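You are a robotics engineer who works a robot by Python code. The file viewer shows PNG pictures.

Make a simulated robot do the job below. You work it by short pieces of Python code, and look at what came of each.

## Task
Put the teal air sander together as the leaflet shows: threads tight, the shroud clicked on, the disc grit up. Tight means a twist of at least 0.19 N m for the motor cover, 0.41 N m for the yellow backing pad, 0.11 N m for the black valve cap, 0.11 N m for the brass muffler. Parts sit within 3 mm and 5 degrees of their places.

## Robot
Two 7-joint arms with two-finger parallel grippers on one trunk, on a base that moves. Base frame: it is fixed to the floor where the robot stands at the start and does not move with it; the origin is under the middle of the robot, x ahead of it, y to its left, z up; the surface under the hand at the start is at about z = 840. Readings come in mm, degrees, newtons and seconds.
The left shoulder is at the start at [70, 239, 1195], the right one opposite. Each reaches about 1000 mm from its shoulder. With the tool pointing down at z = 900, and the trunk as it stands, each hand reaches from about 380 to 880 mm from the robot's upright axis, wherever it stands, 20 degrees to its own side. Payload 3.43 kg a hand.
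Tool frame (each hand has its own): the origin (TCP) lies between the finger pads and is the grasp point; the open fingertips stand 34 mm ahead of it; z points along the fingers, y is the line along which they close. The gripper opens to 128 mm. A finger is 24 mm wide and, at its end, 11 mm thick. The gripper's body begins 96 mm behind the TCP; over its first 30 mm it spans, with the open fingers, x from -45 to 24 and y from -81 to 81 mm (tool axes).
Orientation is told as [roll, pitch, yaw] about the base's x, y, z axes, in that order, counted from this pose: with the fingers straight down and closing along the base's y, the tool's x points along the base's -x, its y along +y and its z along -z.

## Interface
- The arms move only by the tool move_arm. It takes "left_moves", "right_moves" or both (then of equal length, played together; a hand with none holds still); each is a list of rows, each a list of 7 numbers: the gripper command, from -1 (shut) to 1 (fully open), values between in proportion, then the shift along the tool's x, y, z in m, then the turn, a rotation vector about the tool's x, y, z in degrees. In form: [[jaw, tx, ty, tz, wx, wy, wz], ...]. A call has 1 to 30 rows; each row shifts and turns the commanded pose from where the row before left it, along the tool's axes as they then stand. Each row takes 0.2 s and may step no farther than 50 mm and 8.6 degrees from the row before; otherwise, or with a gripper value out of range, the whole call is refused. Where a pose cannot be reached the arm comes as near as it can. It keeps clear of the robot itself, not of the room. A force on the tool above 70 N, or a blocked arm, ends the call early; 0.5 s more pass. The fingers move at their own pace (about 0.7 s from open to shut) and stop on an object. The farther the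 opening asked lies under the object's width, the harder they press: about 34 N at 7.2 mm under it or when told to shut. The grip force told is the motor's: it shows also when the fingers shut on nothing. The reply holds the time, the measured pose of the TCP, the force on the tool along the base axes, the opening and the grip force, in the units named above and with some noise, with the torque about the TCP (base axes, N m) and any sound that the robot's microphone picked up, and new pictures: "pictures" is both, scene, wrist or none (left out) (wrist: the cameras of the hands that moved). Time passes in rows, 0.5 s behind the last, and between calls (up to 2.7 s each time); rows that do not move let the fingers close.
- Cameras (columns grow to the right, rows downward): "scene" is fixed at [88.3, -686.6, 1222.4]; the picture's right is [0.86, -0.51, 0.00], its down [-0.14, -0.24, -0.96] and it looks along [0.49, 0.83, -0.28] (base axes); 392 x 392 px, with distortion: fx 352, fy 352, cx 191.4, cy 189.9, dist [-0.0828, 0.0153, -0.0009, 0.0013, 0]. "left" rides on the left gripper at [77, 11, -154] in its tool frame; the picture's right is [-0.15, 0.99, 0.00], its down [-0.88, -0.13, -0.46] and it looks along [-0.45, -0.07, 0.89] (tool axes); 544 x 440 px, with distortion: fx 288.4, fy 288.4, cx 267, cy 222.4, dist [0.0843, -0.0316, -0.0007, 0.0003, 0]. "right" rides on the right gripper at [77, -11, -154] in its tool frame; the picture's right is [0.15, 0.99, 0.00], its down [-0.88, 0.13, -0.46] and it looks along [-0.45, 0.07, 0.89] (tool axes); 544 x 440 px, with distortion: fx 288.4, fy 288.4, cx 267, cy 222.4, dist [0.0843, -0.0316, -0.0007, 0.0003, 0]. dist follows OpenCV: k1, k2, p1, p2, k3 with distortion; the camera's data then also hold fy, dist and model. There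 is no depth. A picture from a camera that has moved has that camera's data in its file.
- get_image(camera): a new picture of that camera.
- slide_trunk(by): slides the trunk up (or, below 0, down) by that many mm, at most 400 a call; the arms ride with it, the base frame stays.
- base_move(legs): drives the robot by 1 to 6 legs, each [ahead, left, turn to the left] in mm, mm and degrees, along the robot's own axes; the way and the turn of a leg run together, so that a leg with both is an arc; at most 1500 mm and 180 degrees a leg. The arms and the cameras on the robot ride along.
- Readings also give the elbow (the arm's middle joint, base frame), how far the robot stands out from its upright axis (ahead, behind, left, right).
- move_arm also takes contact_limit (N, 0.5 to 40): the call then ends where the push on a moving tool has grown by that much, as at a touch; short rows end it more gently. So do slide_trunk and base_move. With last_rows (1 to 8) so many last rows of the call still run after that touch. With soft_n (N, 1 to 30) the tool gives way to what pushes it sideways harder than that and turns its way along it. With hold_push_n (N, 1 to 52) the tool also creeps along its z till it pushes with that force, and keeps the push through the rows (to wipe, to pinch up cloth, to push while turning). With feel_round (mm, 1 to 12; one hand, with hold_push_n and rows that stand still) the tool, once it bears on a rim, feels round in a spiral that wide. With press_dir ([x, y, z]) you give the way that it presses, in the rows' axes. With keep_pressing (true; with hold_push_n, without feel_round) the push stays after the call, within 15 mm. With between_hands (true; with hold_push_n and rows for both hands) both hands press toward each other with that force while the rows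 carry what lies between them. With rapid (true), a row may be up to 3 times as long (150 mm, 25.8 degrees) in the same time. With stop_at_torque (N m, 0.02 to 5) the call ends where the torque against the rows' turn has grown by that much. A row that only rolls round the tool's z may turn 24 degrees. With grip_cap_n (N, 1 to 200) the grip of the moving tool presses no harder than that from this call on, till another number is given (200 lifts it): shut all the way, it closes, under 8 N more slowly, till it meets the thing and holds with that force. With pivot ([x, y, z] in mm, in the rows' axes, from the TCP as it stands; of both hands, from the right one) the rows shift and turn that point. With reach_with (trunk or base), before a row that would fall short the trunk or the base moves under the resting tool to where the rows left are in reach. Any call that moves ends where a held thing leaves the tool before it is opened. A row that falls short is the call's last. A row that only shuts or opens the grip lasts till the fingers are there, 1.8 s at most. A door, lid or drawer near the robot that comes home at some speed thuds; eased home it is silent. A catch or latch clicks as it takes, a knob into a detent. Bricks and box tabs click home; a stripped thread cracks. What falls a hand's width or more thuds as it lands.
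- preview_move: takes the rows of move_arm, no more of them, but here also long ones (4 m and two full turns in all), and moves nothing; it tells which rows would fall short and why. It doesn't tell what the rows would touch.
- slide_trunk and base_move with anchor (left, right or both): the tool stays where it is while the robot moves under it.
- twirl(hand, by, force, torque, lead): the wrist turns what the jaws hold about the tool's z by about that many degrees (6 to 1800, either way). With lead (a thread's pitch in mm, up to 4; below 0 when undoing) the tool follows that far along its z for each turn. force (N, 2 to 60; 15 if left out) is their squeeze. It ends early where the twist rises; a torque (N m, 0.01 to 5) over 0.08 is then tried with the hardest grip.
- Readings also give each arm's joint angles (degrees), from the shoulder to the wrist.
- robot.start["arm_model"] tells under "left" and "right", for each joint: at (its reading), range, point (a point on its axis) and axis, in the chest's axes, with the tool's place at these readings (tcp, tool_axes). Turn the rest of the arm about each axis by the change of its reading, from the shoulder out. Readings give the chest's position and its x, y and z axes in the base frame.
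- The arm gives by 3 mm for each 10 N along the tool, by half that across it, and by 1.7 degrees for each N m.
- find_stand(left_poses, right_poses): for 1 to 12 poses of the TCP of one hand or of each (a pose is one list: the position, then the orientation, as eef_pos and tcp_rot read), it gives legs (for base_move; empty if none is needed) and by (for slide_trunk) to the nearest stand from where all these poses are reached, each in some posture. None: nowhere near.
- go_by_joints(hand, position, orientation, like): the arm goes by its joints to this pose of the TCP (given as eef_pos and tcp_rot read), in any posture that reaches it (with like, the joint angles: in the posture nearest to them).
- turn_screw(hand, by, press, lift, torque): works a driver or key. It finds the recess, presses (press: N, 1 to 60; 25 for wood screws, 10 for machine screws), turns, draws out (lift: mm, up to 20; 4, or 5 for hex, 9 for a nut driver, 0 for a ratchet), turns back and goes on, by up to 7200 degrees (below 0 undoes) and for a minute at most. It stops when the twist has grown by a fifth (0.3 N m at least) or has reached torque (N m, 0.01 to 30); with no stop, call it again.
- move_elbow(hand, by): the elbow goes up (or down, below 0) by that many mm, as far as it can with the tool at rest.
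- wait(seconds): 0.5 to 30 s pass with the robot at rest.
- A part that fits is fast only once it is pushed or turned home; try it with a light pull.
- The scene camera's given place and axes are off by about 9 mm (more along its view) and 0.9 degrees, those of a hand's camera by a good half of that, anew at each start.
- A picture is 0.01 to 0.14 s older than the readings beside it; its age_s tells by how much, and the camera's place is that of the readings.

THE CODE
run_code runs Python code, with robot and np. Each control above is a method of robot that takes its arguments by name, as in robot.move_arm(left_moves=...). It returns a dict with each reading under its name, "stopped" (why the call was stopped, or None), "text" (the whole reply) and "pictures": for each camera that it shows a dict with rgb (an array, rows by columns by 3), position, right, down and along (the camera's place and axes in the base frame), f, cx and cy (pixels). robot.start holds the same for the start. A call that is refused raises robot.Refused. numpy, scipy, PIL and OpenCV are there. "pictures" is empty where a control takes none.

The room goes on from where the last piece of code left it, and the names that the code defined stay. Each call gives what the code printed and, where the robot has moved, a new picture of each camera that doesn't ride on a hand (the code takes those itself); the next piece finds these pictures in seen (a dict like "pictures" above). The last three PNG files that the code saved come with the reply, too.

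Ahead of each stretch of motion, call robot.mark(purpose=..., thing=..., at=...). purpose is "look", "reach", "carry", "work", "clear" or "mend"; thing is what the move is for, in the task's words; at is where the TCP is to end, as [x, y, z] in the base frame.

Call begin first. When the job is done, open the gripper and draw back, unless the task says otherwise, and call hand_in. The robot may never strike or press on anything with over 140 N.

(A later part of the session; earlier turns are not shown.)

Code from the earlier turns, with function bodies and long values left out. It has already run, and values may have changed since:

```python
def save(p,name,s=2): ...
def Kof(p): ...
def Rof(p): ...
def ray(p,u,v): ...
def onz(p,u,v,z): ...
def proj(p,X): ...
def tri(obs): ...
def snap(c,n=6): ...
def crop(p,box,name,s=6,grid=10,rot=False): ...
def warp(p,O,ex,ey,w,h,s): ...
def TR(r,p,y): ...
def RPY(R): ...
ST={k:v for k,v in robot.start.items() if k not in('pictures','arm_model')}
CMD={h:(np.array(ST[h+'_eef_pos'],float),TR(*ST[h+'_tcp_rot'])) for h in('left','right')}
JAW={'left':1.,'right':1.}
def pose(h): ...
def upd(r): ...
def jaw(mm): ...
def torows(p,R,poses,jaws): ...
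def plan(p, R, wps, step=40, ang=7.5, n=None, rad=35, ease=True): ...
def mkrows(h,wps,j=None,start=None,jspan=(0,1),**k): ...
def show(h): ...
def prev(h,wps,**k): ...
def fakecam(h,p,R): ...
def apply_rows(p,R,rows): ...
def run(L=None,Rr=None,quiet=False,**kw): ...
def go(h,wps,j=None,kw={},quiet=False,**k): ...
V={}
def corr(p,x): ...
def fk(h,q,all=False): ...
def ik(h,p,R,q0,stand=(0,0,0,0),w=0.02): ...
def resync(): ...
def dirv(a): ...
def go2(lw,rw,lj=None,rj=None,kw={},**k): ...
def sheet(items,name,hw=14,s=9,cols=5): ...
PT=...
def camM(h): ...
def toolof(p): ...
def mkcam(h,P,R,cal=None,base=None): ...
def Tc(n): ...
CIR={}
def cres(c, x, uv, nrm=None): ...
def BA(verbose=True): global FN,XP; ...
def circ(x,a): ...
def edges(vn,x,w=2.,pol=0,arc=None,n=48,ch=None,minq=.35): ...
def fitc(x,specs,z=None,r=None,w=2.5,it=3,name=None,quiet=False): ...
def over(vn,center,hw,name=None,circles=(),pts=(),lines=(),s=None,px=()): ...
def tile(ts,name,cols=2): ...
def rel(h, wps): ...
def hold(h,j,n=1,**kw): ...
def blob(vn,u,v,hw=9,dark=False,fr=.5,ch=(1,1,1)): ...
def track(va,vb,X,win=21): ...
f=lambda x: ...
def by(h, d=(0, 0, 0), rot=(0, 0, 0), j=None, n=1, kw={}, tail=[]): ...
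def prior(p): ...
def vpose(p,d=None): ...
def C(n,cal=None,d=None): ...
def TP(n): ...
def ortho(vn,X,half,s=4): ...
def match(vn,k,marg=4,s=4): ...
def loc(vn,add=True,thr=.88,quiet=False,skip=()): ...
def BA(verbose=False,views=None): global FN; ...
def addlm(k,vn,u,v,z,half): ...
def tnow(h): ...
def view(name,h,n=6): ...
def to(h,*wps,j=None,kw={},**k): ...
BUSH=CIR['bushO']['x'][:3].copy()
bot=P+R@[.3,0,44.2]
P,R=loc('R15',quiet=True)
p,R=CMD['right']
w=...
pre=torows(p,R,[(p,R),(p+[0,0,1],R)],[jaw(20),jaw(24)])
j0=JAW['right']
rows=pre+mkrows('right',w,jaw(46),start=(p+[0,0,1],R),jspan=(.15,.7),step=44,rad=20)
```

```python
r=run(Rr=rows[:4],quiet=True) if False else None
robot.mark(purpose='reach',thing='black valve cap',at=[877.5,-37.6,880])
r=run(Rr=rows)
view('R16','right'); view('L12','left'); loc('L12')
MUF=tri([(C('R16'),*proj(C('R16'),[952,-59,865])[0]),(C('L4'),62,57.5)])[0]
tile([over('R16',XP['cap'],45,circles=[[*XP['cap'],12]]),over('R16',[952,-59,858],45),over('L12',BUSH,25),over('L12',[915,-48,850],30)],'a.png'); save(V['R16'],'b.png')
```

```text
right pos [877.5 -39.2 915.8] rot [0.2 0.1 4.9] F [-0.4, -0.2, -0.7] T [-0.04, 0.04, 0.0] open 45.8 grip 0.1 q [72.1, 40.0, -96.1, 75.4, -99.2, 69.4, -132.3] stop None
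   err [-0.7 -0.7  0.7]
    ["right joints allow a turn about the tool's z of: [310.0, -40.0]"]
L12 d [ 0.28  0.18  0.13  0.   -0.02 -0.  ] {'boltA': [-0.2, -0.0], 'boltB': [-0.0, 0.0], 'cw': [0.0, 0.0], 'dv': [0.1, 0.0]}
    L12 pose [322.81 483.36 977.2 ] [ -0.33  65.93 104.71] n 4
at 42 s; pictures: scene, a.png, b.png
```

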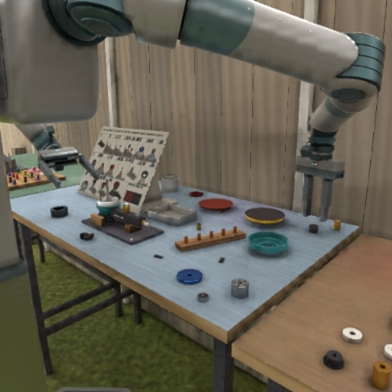

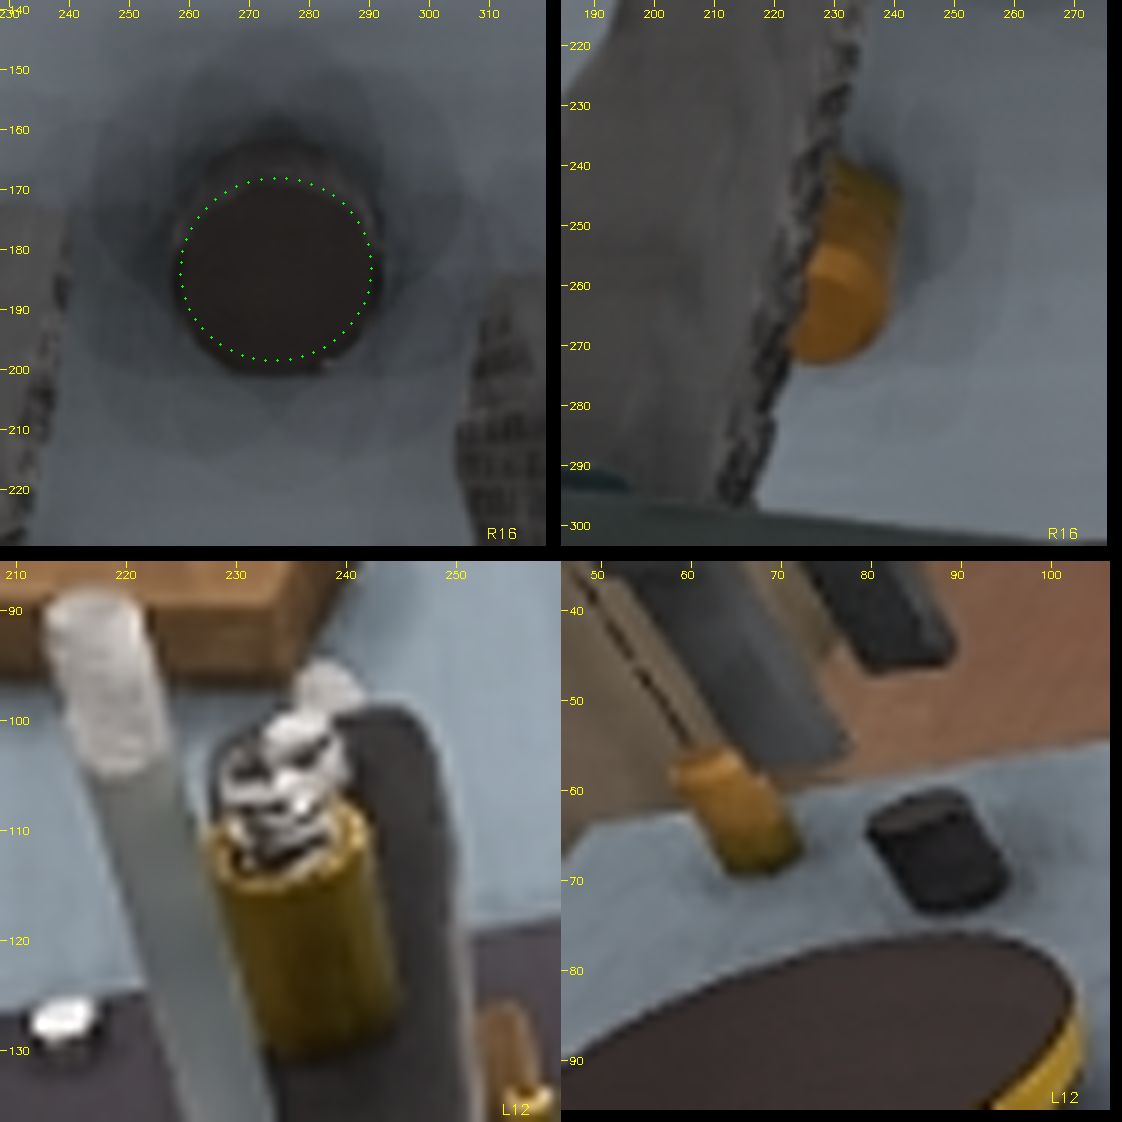

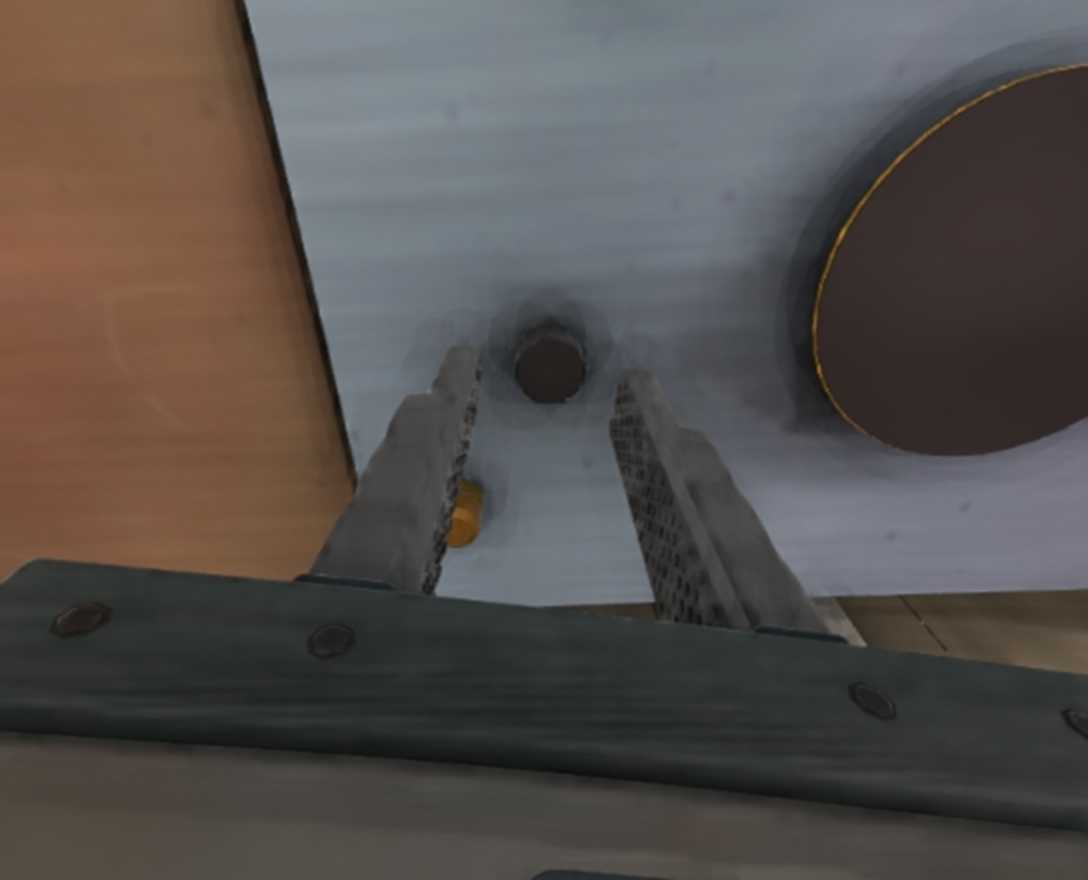

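```python
xc=fitc([*XP['cap'],13.2],{'R16':dict(pol=1,arc='far')},z=858.7)
xc2=fitc(xc,{'R16':dict(pol=1,arc='far'),'L12':dict(pol=1,arc='far'),'R0':dict(pol=1,arc='far'),'R2':dict(pol=1,arc='far')},w=1.5)
def enh(vn,g=1.8):
    V['tmp']=dict(V[vn]); V['tmp']['rgb']=(255*(V[vn]['rgb']/255.)**(1/g)).astype(np.uint8); return 'tmp'
tile([over(enh(n),xc[:3],hw,circles=[xc2,[xc2[0],xc2[1],839.5,xc2[3]]]) for n,hw in(('R16',30),('L12',15))],'a.png'); del V['tmp']
print(TP('R16')[0])
```

```text
[878.56 -37.1  858.7   13.39] rms {'R16': (22, 0.11)}
 [878.34 -37.29 858.51  13.6 ] rms {'R16': (22, 0.15), 'L12': (24, 0.15), 'R0': (24, 0.1), 'R2': (24, 0.2)}
[877.92 -39.08 915.74]
at 42 s; pictures: a.png
```

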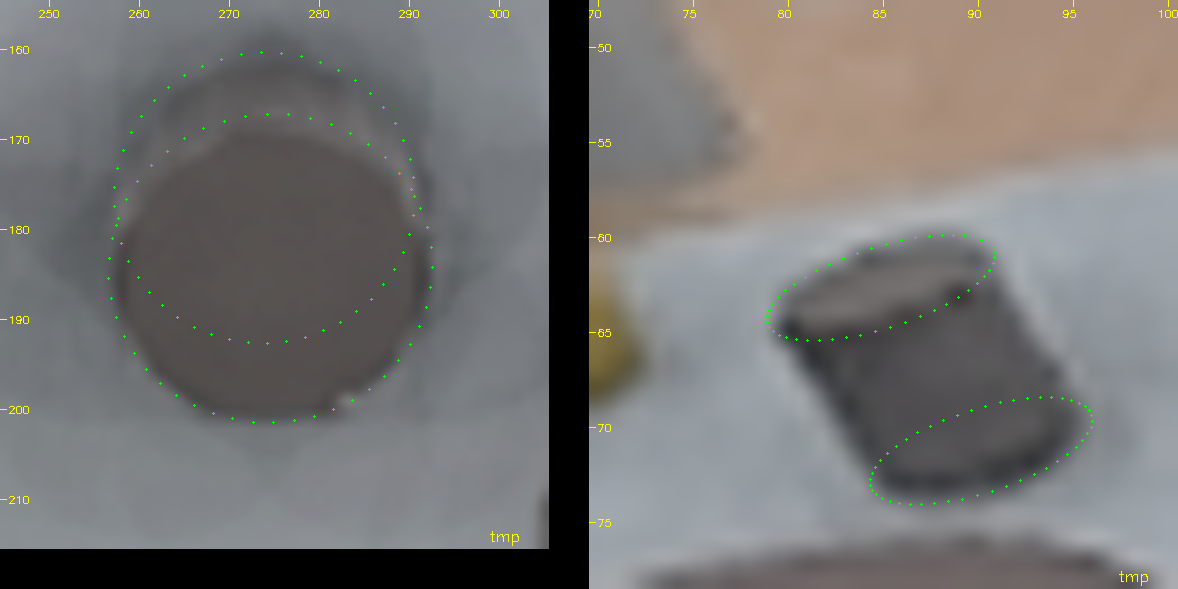

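```python
r=to('right',([878.9,-37.1,878.3],TR(0,0,5)),j=jaw(38),step=16)
view('R17','right'); P,R=TP('R17')
xc=fitc([878.9,-37.1,858.7,13.3],{'R17':dict(pol=1,arc='far')},z=858.7,r=13.3)
print('in tool',R.T@(xc[:3]-P))
tile([over(enh('R17'),xc[:3],35,circles=[xc,[xc[0],xc[1],839.5,xc[3]]],pts=[P+R@[0,0,14.5]])],'a.png',1); del V['tmp']
```

```text
["right joints allow a turn about the tool's z of: [310.0, -30.0]"]
right pos [877.9 -36.7 877.6] rot [-0.2 -0.3  5. ] F [-0.9, -1.0, -1.1] T [-0.01, 0.02, -0.02] open 38.6 grip 0.0 q [69.1, 37.7, -96.7, 71.2, -100.7, 66.3, -133.0] stop None
   miss [-1.11  0.99 -0.79]
 [879.16 -36.81 858.7   13.3 ] rms {'R17': (18, 0.13)}
in tool [-1.2  -0.74 18.82]
at 43 s; pictures: scene, a.png
```

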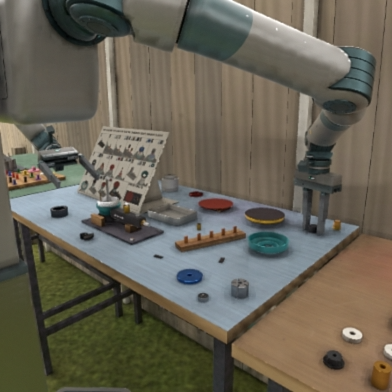

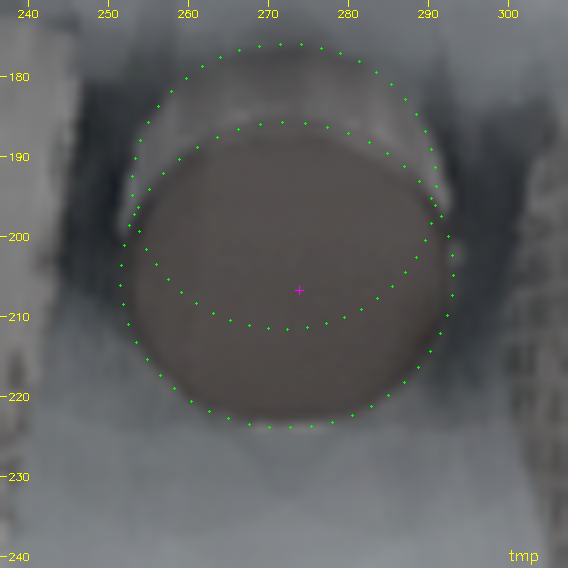

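```python
def toolrow(h,j,t=(0,0,0),w=(0,0,0)): return [j,t[0]/1000,t[1]/1000,t[2]/1000,*w]
r=run(Rr=[toolrow('right',jaw(34),(-1.2,-.7,0)),toolrow('right',-1)],grip_cap_n=18)
view('R18','right'); P,R=TP('R18')
def intool(vn,x,specs,**k):
    P,R=TP(vn); xx=fitc(x,{vn:specs},quiet=True,**k); return xx,R.T@(xx[:3]-P)
xx,t=intool('R18',xc,dict(pol=1,arc='far'),z=858.7,r=13.3); print(t)
robot.mark(purpose='carry',thing='black valve cap',at=[419.8,262.5,950])
r=to('right',([870,-33,935],TR(0,0,8)),([620,130,985],TR(0,0,62)),([425,255,995],TR(0,0,99)),([419.8,262.5,971],TR(0,0,100)),step=44,rad=25)
view('R19','right'); P,R=loc('R19'); view('L13','left'); loc('L13')
bot=P+R@[t[0],0,38]; print('bottom-bush',bot-BUSH)
tile([over(enh(n),BUSH+[0,0,10],hw,circles=[[*BUSH,9.5],[*bot,13.2],[*(P+R@[t[0],0,18.8]),13.2]]) for n,hw in(('R19',35),('L13',30))]+[over(enh('R18'),xx[:3],35,circles=[xx])],'a.png',3); del V['tmp']
```

```text
right pos [880.  -37.6 877.6] rot [-0.1 -0.5  5. ] F [-0.9, -0.5, -0.2] T [-0.02, 0.02, 0.03] open 26.0 grip 15.3 q [69.0, 37.8, -96.5, 71.0, -100.6, 66.1, -133.5] stop None
   err [-0.44 -0.49 -0.06]
    ["right joints allow a turn about the tool's z of: [310.0, -30.0]"]
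[ 0.44 -0.08 18.56]
    ["right joints allow a turn about the tool's z of: [330.0, -40.0]"]
right pos [419.  262.1 971.3] rot [  0.4  -0.3 100.3] F [0.7, -0.3, -0.1] T [-0.01, 0.02, 0.02] open 26.0 grip 15.5 q [74.0, -0.7, -107.9, 121.6, -113.1, 83.5, -139.2] stop None
   miss [-0.77 -0.25  0.84]
R19 d [ 0.6  -0.33  0.57  0.01 -0.01  0.04] {'boltA': [0.1, 0.4], 'boltB': [-0.1, -0.4], 'cw': [0.1, 0.1], 'pcA': [0.3, -0.3], 'pcB': [-0.1, 0.1], 'nip': [-0.1, -0.0], 'trayc': [0.0, 0.1], 'trayd': [-0.1, 0.0]}
    R19 pose [419.63 261.92 972.4 ] [  0.43  -0.36 100.31] n 8
L13 d [ 0.51  0.07  0.27 -0.   -0.01  0.01] {'boltA': [-0.2, 0.0], 'boltB': [-0.1, -0.1], 'cw': [0.0, -0.0], 'dv': [0.2, 0.0]}
    L13 pose [323.23 483.15 977.34] [ -0.31  65.93 104.69] n 4
bottom-bush [-0.39 -0.85 14.91]
at 48 s; pictures: scene, a.png
```

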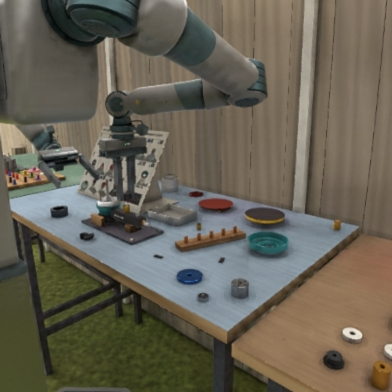

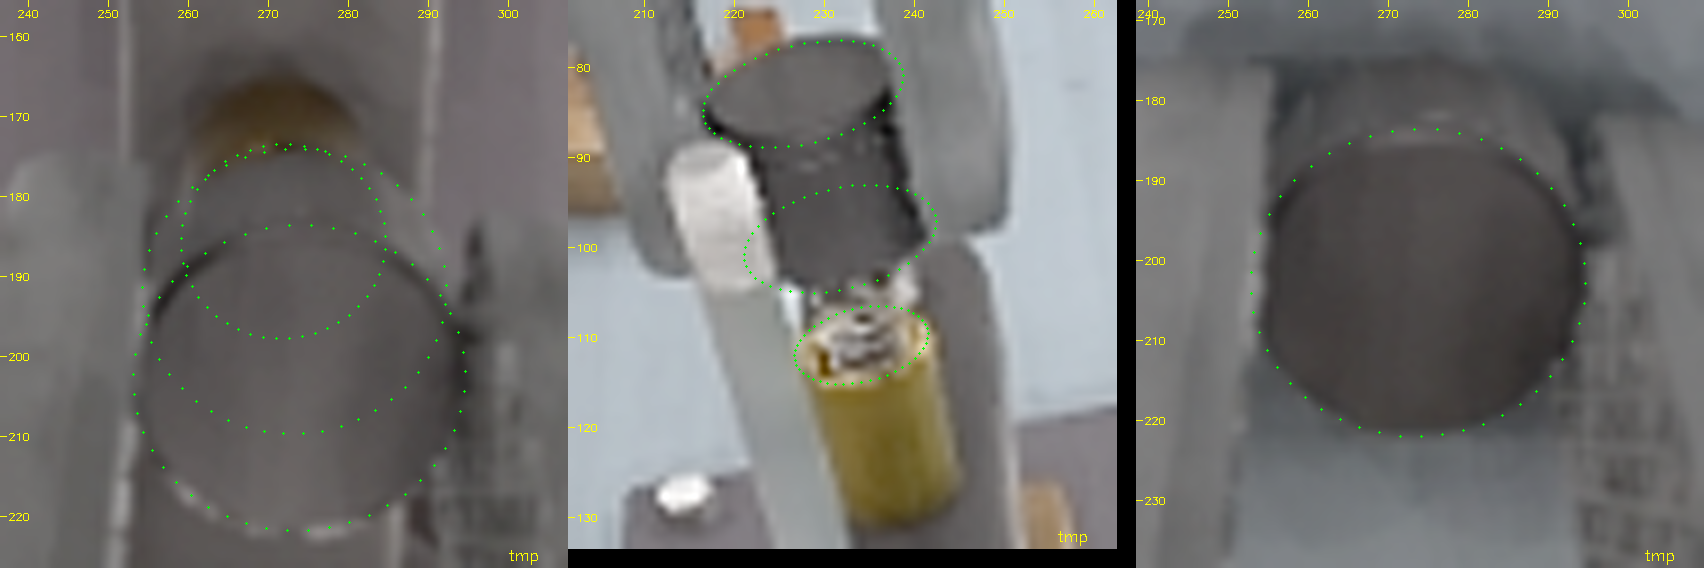

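```python
r=to('right',([419.8,262.5,960],TR(0,0,100)),step=8)
r=by('right',(0,0,-20),n=10,kw=dict(contact_limit=6))
view('R20','right'); P,R=loc('R20'); view('L14','left'); loc('L14',quiet=True)
bot=P+R@[0,0,38]; print('bottom-bush',bot-BUSH)
tile([over(enh(n),BUSH+[0,0,0],hw,circles=[[*BUSH,9.5],[*bot,13.2]]) for n,hw in(('R20',35),('L14',30))],'a.png',2); del V['tmp']
```

```text
["right joints allow a turn about the tool's z of: [330.0, -40.0]"]
right pos [420.  263.1 959.3] rot [-0.1  0.3 99.9] F [0.8, 0.1, 0.2] T [-0.02, -0.02, 0.02] open 26.0 grip 15.1 q [73.1, -1.2, -109.2, 120.4, -114.3, 83.3, -139.0] stop None
   miss [ 0.06  0.54 -0.33]
right pos [419.9 263.2 953.3] rot [-0.1  0.2 99.9] F [-1.5, -1.0, -0.2] T [0.03, -0.02, -0.01] open 26.0 grip 16.1 q [72.7, -1.2, -109.8, 119.8, -114.9, 82.9, -139.2] stop stopped in row 7 (right hand): the force on the tool changed by as much as was asked; the commanded pose now lies on the row's line, as far along as the tool got
   err [0. 0. 0.]
    ["right joints allow a turn about the tool's z of: [330.0, -40.0]", "stopped in row 7 (right hand): the force on the tool changed by as much as was asked; the commanded pose now lies on the row's line, as far along as the tool got"]
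R20 d [-0.06  0.13  0.07  0.01 -0.02  0.06] {'boltA': [0.2, 0.5], 'boltB': [-0.2, -0.0], 'cw': [0.1, 0.0], 'pcA': [0.1, -0.3], 'pcB': [-0.2, -0.1], 'nip': [0.0, 0.1], 'trayc': [0.1, 0.1], 'trayd': [-0.1, -0.1]}
    R20 pose [419.77 263.03 953.03] [-0.1   0.19 99.98] n 8
bottom-bush [ 0.09  0.4  -4.47]
at 51 s; pictures: scene, a.png
```

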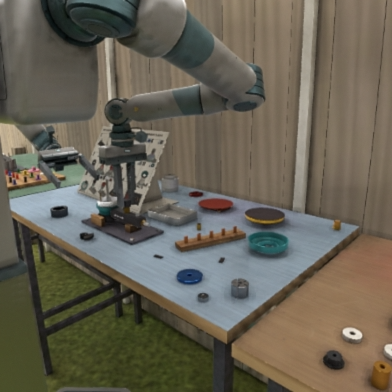

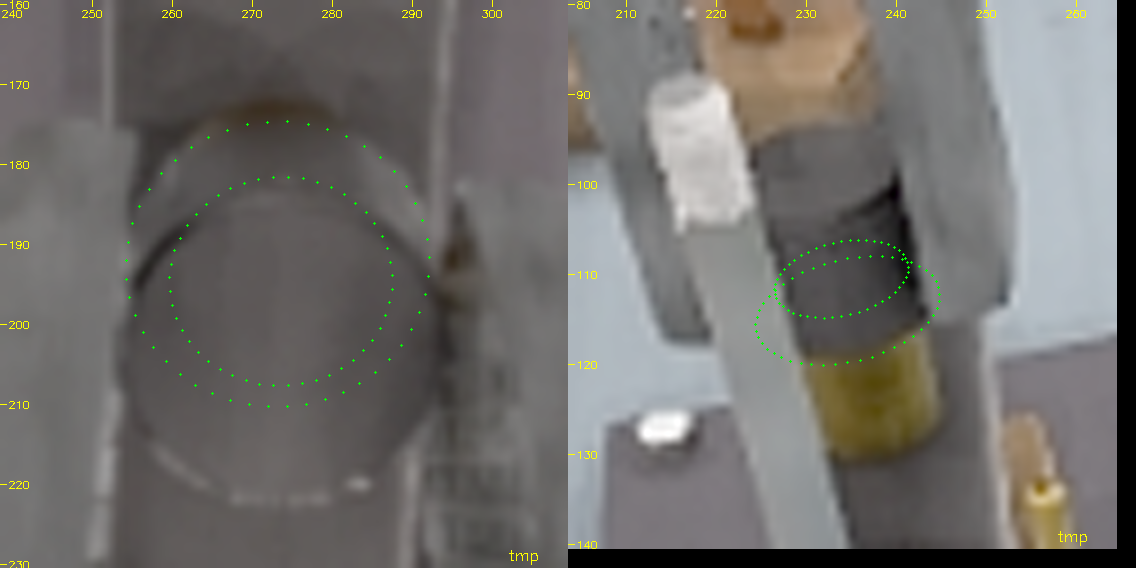

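```python
robot.mark(purpose='work',thing='black valve cap',at=[419.8,262.5,948])
r=run(Rr=[toolrow('right',-1)]*2+[toolrow('right',-1,w=(0,0,11))]*27,hold_push_n=6,stop_at_torque=.09,grip_cap_n=12)
view('R21','right'); view('L15','left'); loc('L15',quiet=True)
tile([over(enh('L15'),BUSH+[0,0,0],30,circles=[[*BUSH,9.5]])],'a.png',1); del V['tmp']; save(V['R21'],'b.png')
```

```text
right pos [419.9 261.5 951.8] rot [  0.3   0.  163.4] F [-2.6, -0.1, 4.0] T [0.03, 0.0, 0.01] open 26.0 grip 14.1 q [40.2, 2.1, -80.9, 119.6, -134.2, 116.3, 134.3] stop None
   err [0. 0. 0.]
    ["right joints allow a turn about the tool's z of: [30.0, -350.0]"]
at 57 s; pictures: scene, a.png, b.png
```

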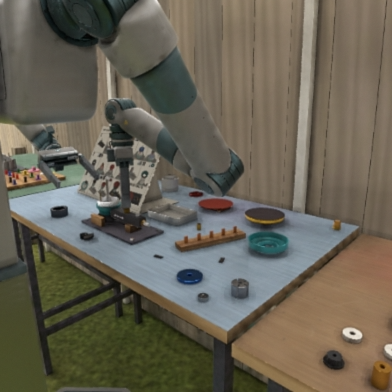

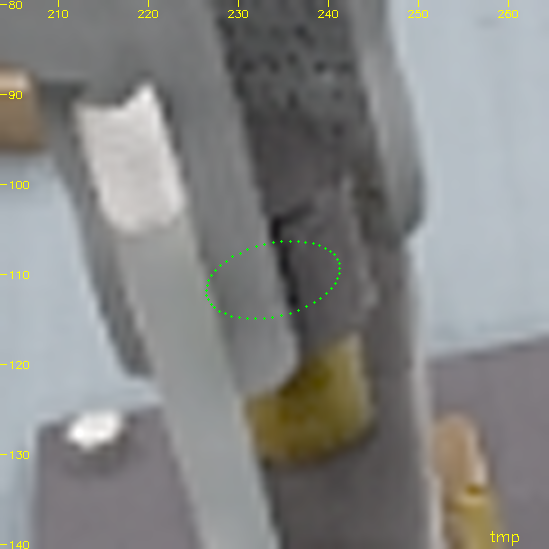

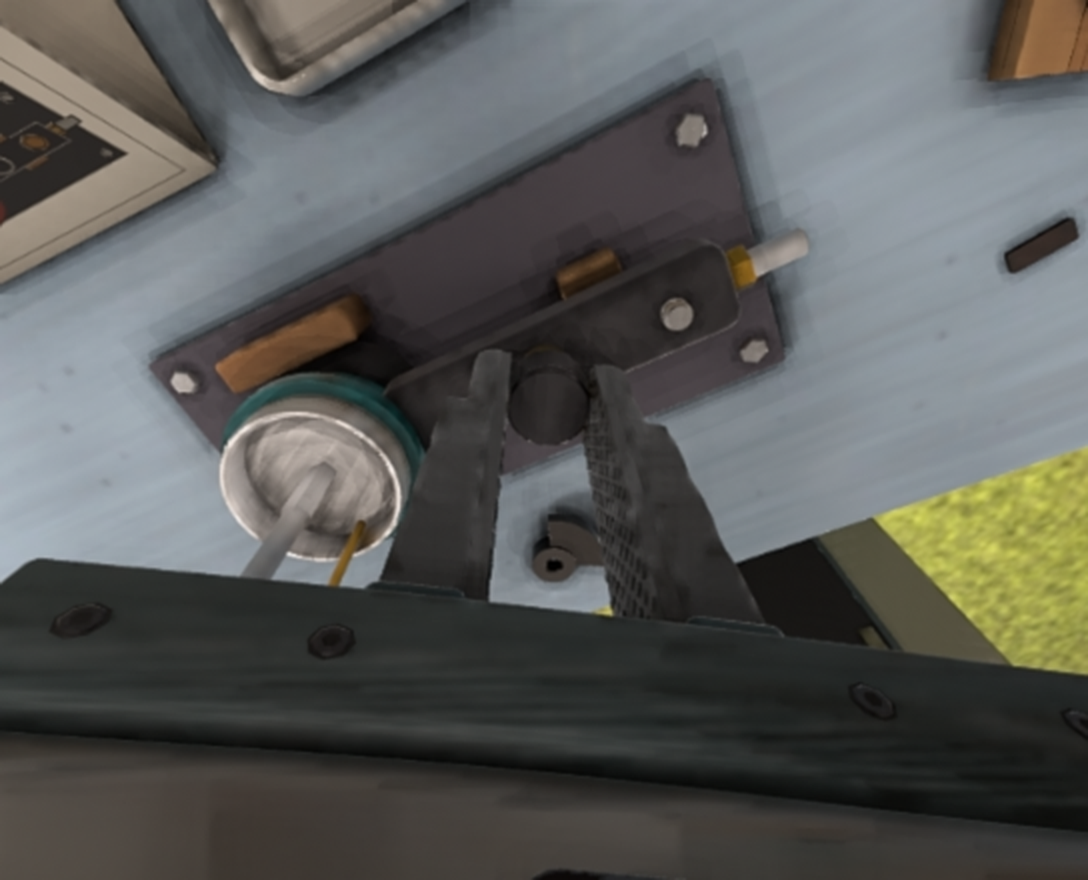

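```python
print(ST['right_elbow']); P,R=loc('R21')
tile([over(enh(n),BUSH+[0,0,0],30,circles=[[*BUSH,9.5]]) for n in('L14','L15')],'a.png',2); del V['tmp']
crop(V['R21'],(60,160,240,300),'b.png',7)
```

```text
[544.6, -24.5, 1060.6]
R21 d [-1.63  0.24 -0.73  0.03 -0.05 -0.2 ] {'boltA': [-1.8, -2.0], 'boltB': [0.3, -1.4], 'cw': [-0.2, -0.2], 'pcA': [3.6, 1.7], 'pcB': [-1.4, 0.3], 'nip': [0.2, 0.3]}
    R21 pose [418.34 262.04 951.42] [  0.32   0.   163.12] n 6
at 57 s; pictures: a.png, b.png
```

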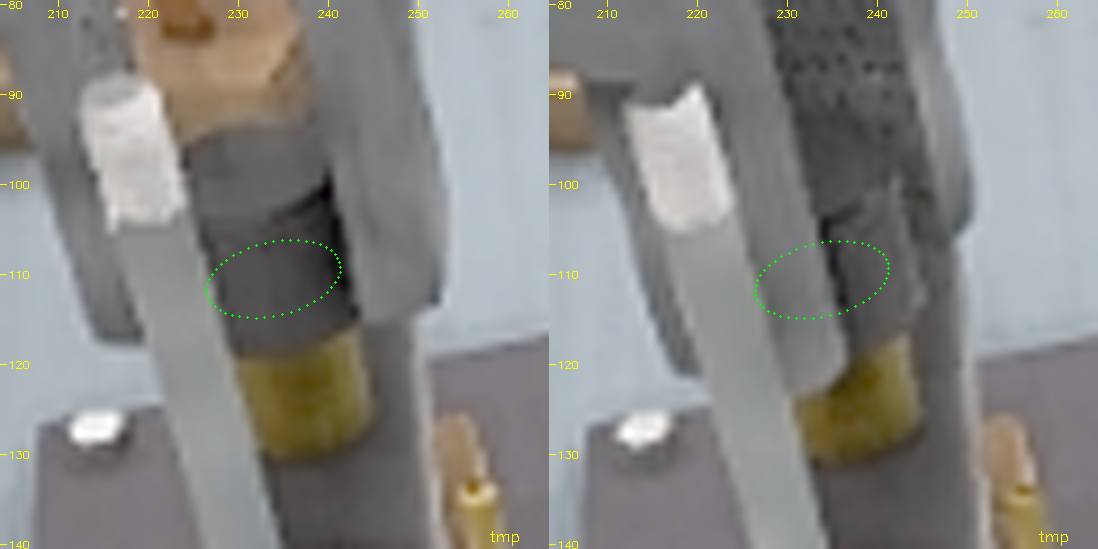

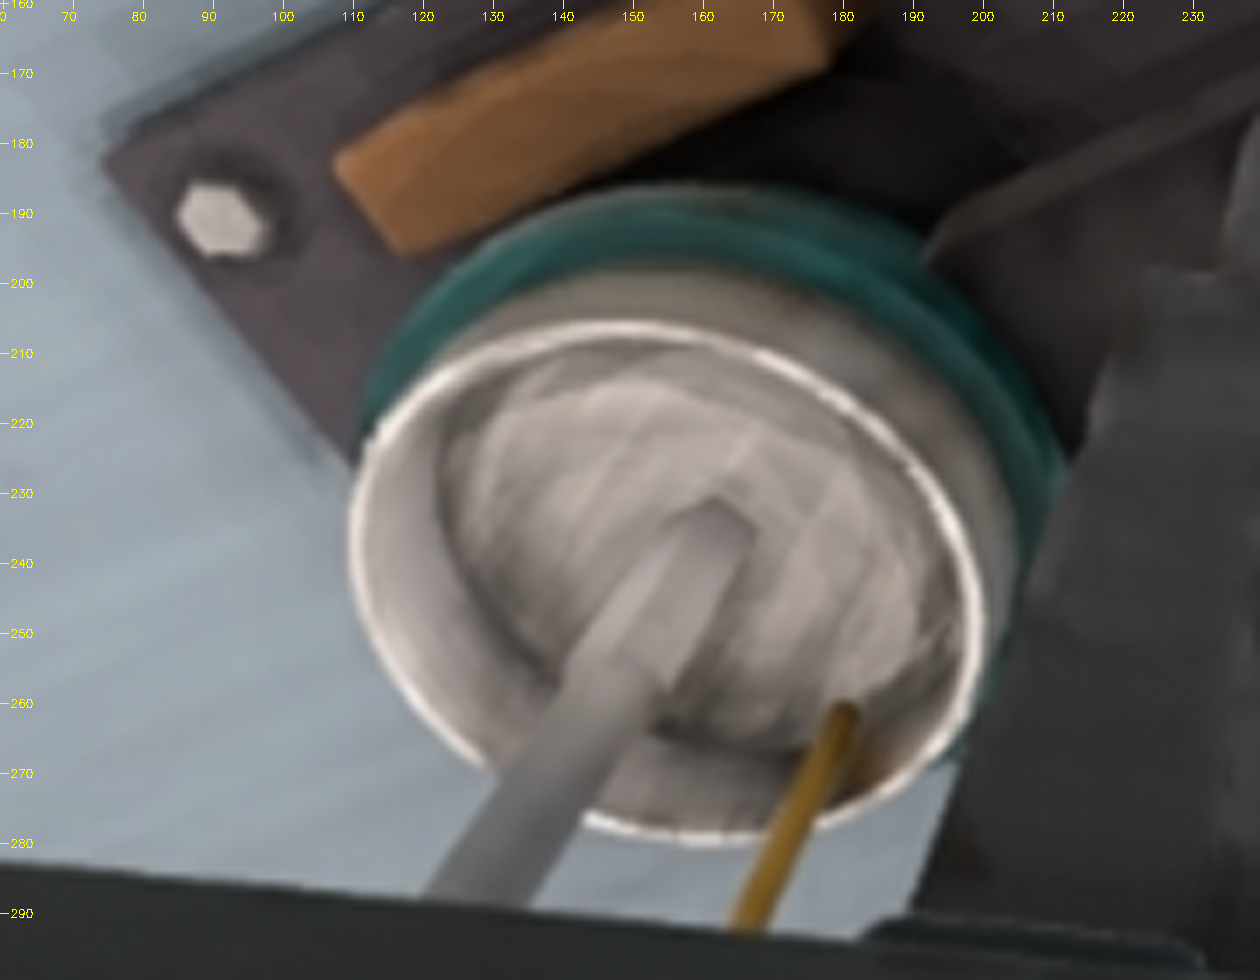

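```python
robot.mark(purpose='work',thing='black valve cap',at=[419.8,262.5,948])
r=upd(robot.twirl(hand='right',by=900,force=15,torque=0.16,lead=1.5)); print(r['text']); resync()
JAW['right']=jaw(ST['right_opening'])
view('R22','right'); view('L16','left'); loc('L16',quiet=True)
tile([over(enh(n),BUSH+[0,0,0],30,circles=[[*BUSH,9.5]]) for n in('L16',)],'a.png',1); del V['tmp']; save(V['R22'],'b.png')
```

```text
clock: 118.8
left_eef_pos: [323.1, 483.4, 977.5]
left_tcp_rot: [-0.2, 65.9, 104.8]
left_ft_force: [0.2, -0.1, 0.4]
left_mean force: [0.22, -0.03, -0.05]
left_wrist_torque: [0.01, -0.03, 0.0]
left_opening: 128.3
left_grasp_force: 0.0
left_joint angles: [55.8, 86.9, -114.0, 114.5, 163.5, -43.2, 41.9]
left_elbow: [74.7, 768.5, 1342.2]
right_eef_pos: [420.3, 262.7, 951.2]
right_tcp_rot: [-0.7, -0.7, -23.8]
right_ft_force: [-0.5, -0.6, -0.1]
right_mean force: [-0.14, -0.16, -0.05]
right_wrist_torque: [0.02, 0.03, -0.02]
right_opening: 40.9
right_grasp_force: 0.0
right_joint angles: [72.2, -1.3, -109.6, 119.3, -114.7, 83.7, -16.0]
right_elbow: [655.2, 30.3, 1243.1]
trunk travel left (down, up): [-865.0, 75.0]
robot x, y, heading: [143.9, 94.1, 14.9]
stands out: [561.0, 299.0, 740.0, 301.0]
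chest position: [147.9, 100.6, 1384.5]
chest axes: [[0.9657, 0.2596, -0.0027], [-0.2596, 0.9657, -0.0024], [0.002, 0.003, 1.0]]
fingers rolled: 773.0
strokes: 7
stopped: the twist at the wrist rose to the torque asked for
at 119 s; pictures: scene, a.png, b.png
```

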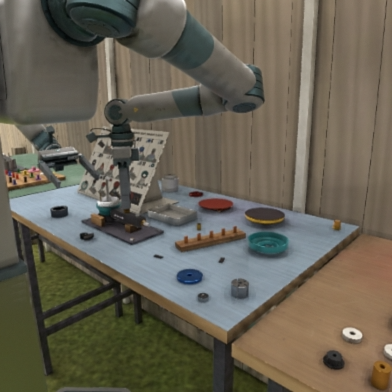

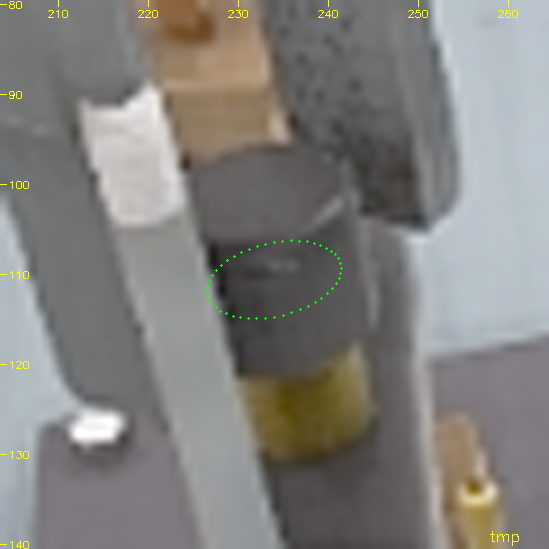

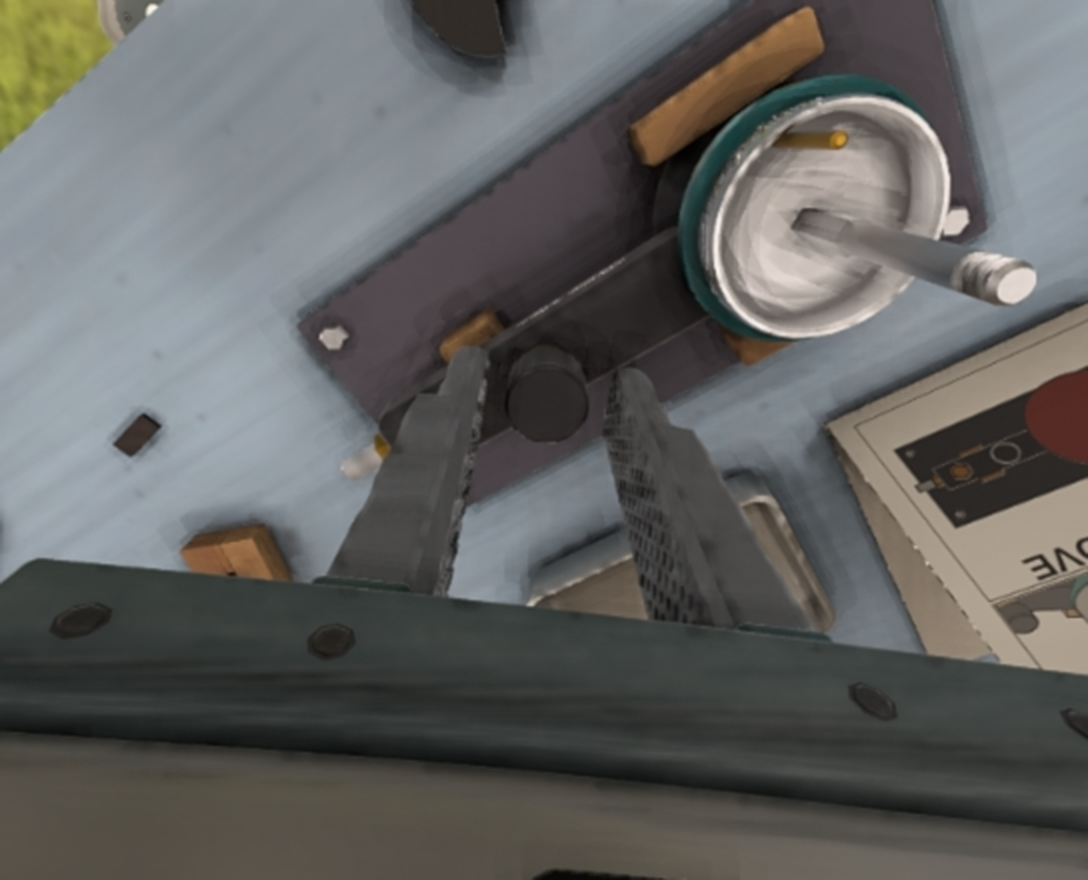

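```python
for k in PT:
    if 'R21' in PT[k]: del PT[k]['R21']
V['R21']['d']=np.zeros(6)
PT['boltA']['R21']=blob('R21',345,64.5,11,fr=.6);PT['boltB']['R21']=blob('R21',376.5,175,9,fr=.6);PT['stud']['R21']=(338.2,157.6);PT['cw']['R21']=blob('R21',276.8,282.5,7,True)
PT['boltC']={'R21':blob('R21',91,191,9,fr=.6),'L0':blob('L0',269.5,1,6),'L4':blob('L4',209.5,251,8,fr=.6),'L16':blob('L16',209.5,250,8,fr=.6)}; del PT['boltC']['L0']
PT['boltB']['R22']=blob('R22',166,168.5,10,fr=.6)
PT['boltD']={'L4':blob('L4',293,238,8,fr=.6),'L16':blob('L16',293,237,8,fr=.6)}
PT['dv2']={'R21':blob('R21',520,122,22,True),'R22':blob('R22',68,217,16,True),'L4':blob('L4',271.5,86.5,7,True),'L16':blob('L16',271.5,85.5,7,True)}
PT['tip']={'R22':(507.5,141.5),'L4':(216.8,92.2),'L16':(216.6,91.2)}
PT['pin']={'R22':(419.3,69.5),'L4':(256.8,135.8),'L16':(256.5,134.6)}
PT['pcA']['R21']=(352.5,40);PT['pcB']['R22']=(149.5,161)
sheet([(vn,*PT[k][vn],k) for k in ['boltA','boltB','stud','cw','boltC','boltD','dv2','tip','pin','pcA','pcB'] for vn in PT[k] if vn in('R21','R22','L16') or (vn=='R11' and k[:2]=='pc')],'a.png',hw=14,s=8,cols=6)
crop(V['R22'],(335,30,530,180),'b.png',7)
```

```text
at 119 s; pictures: a.png, b.png
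```

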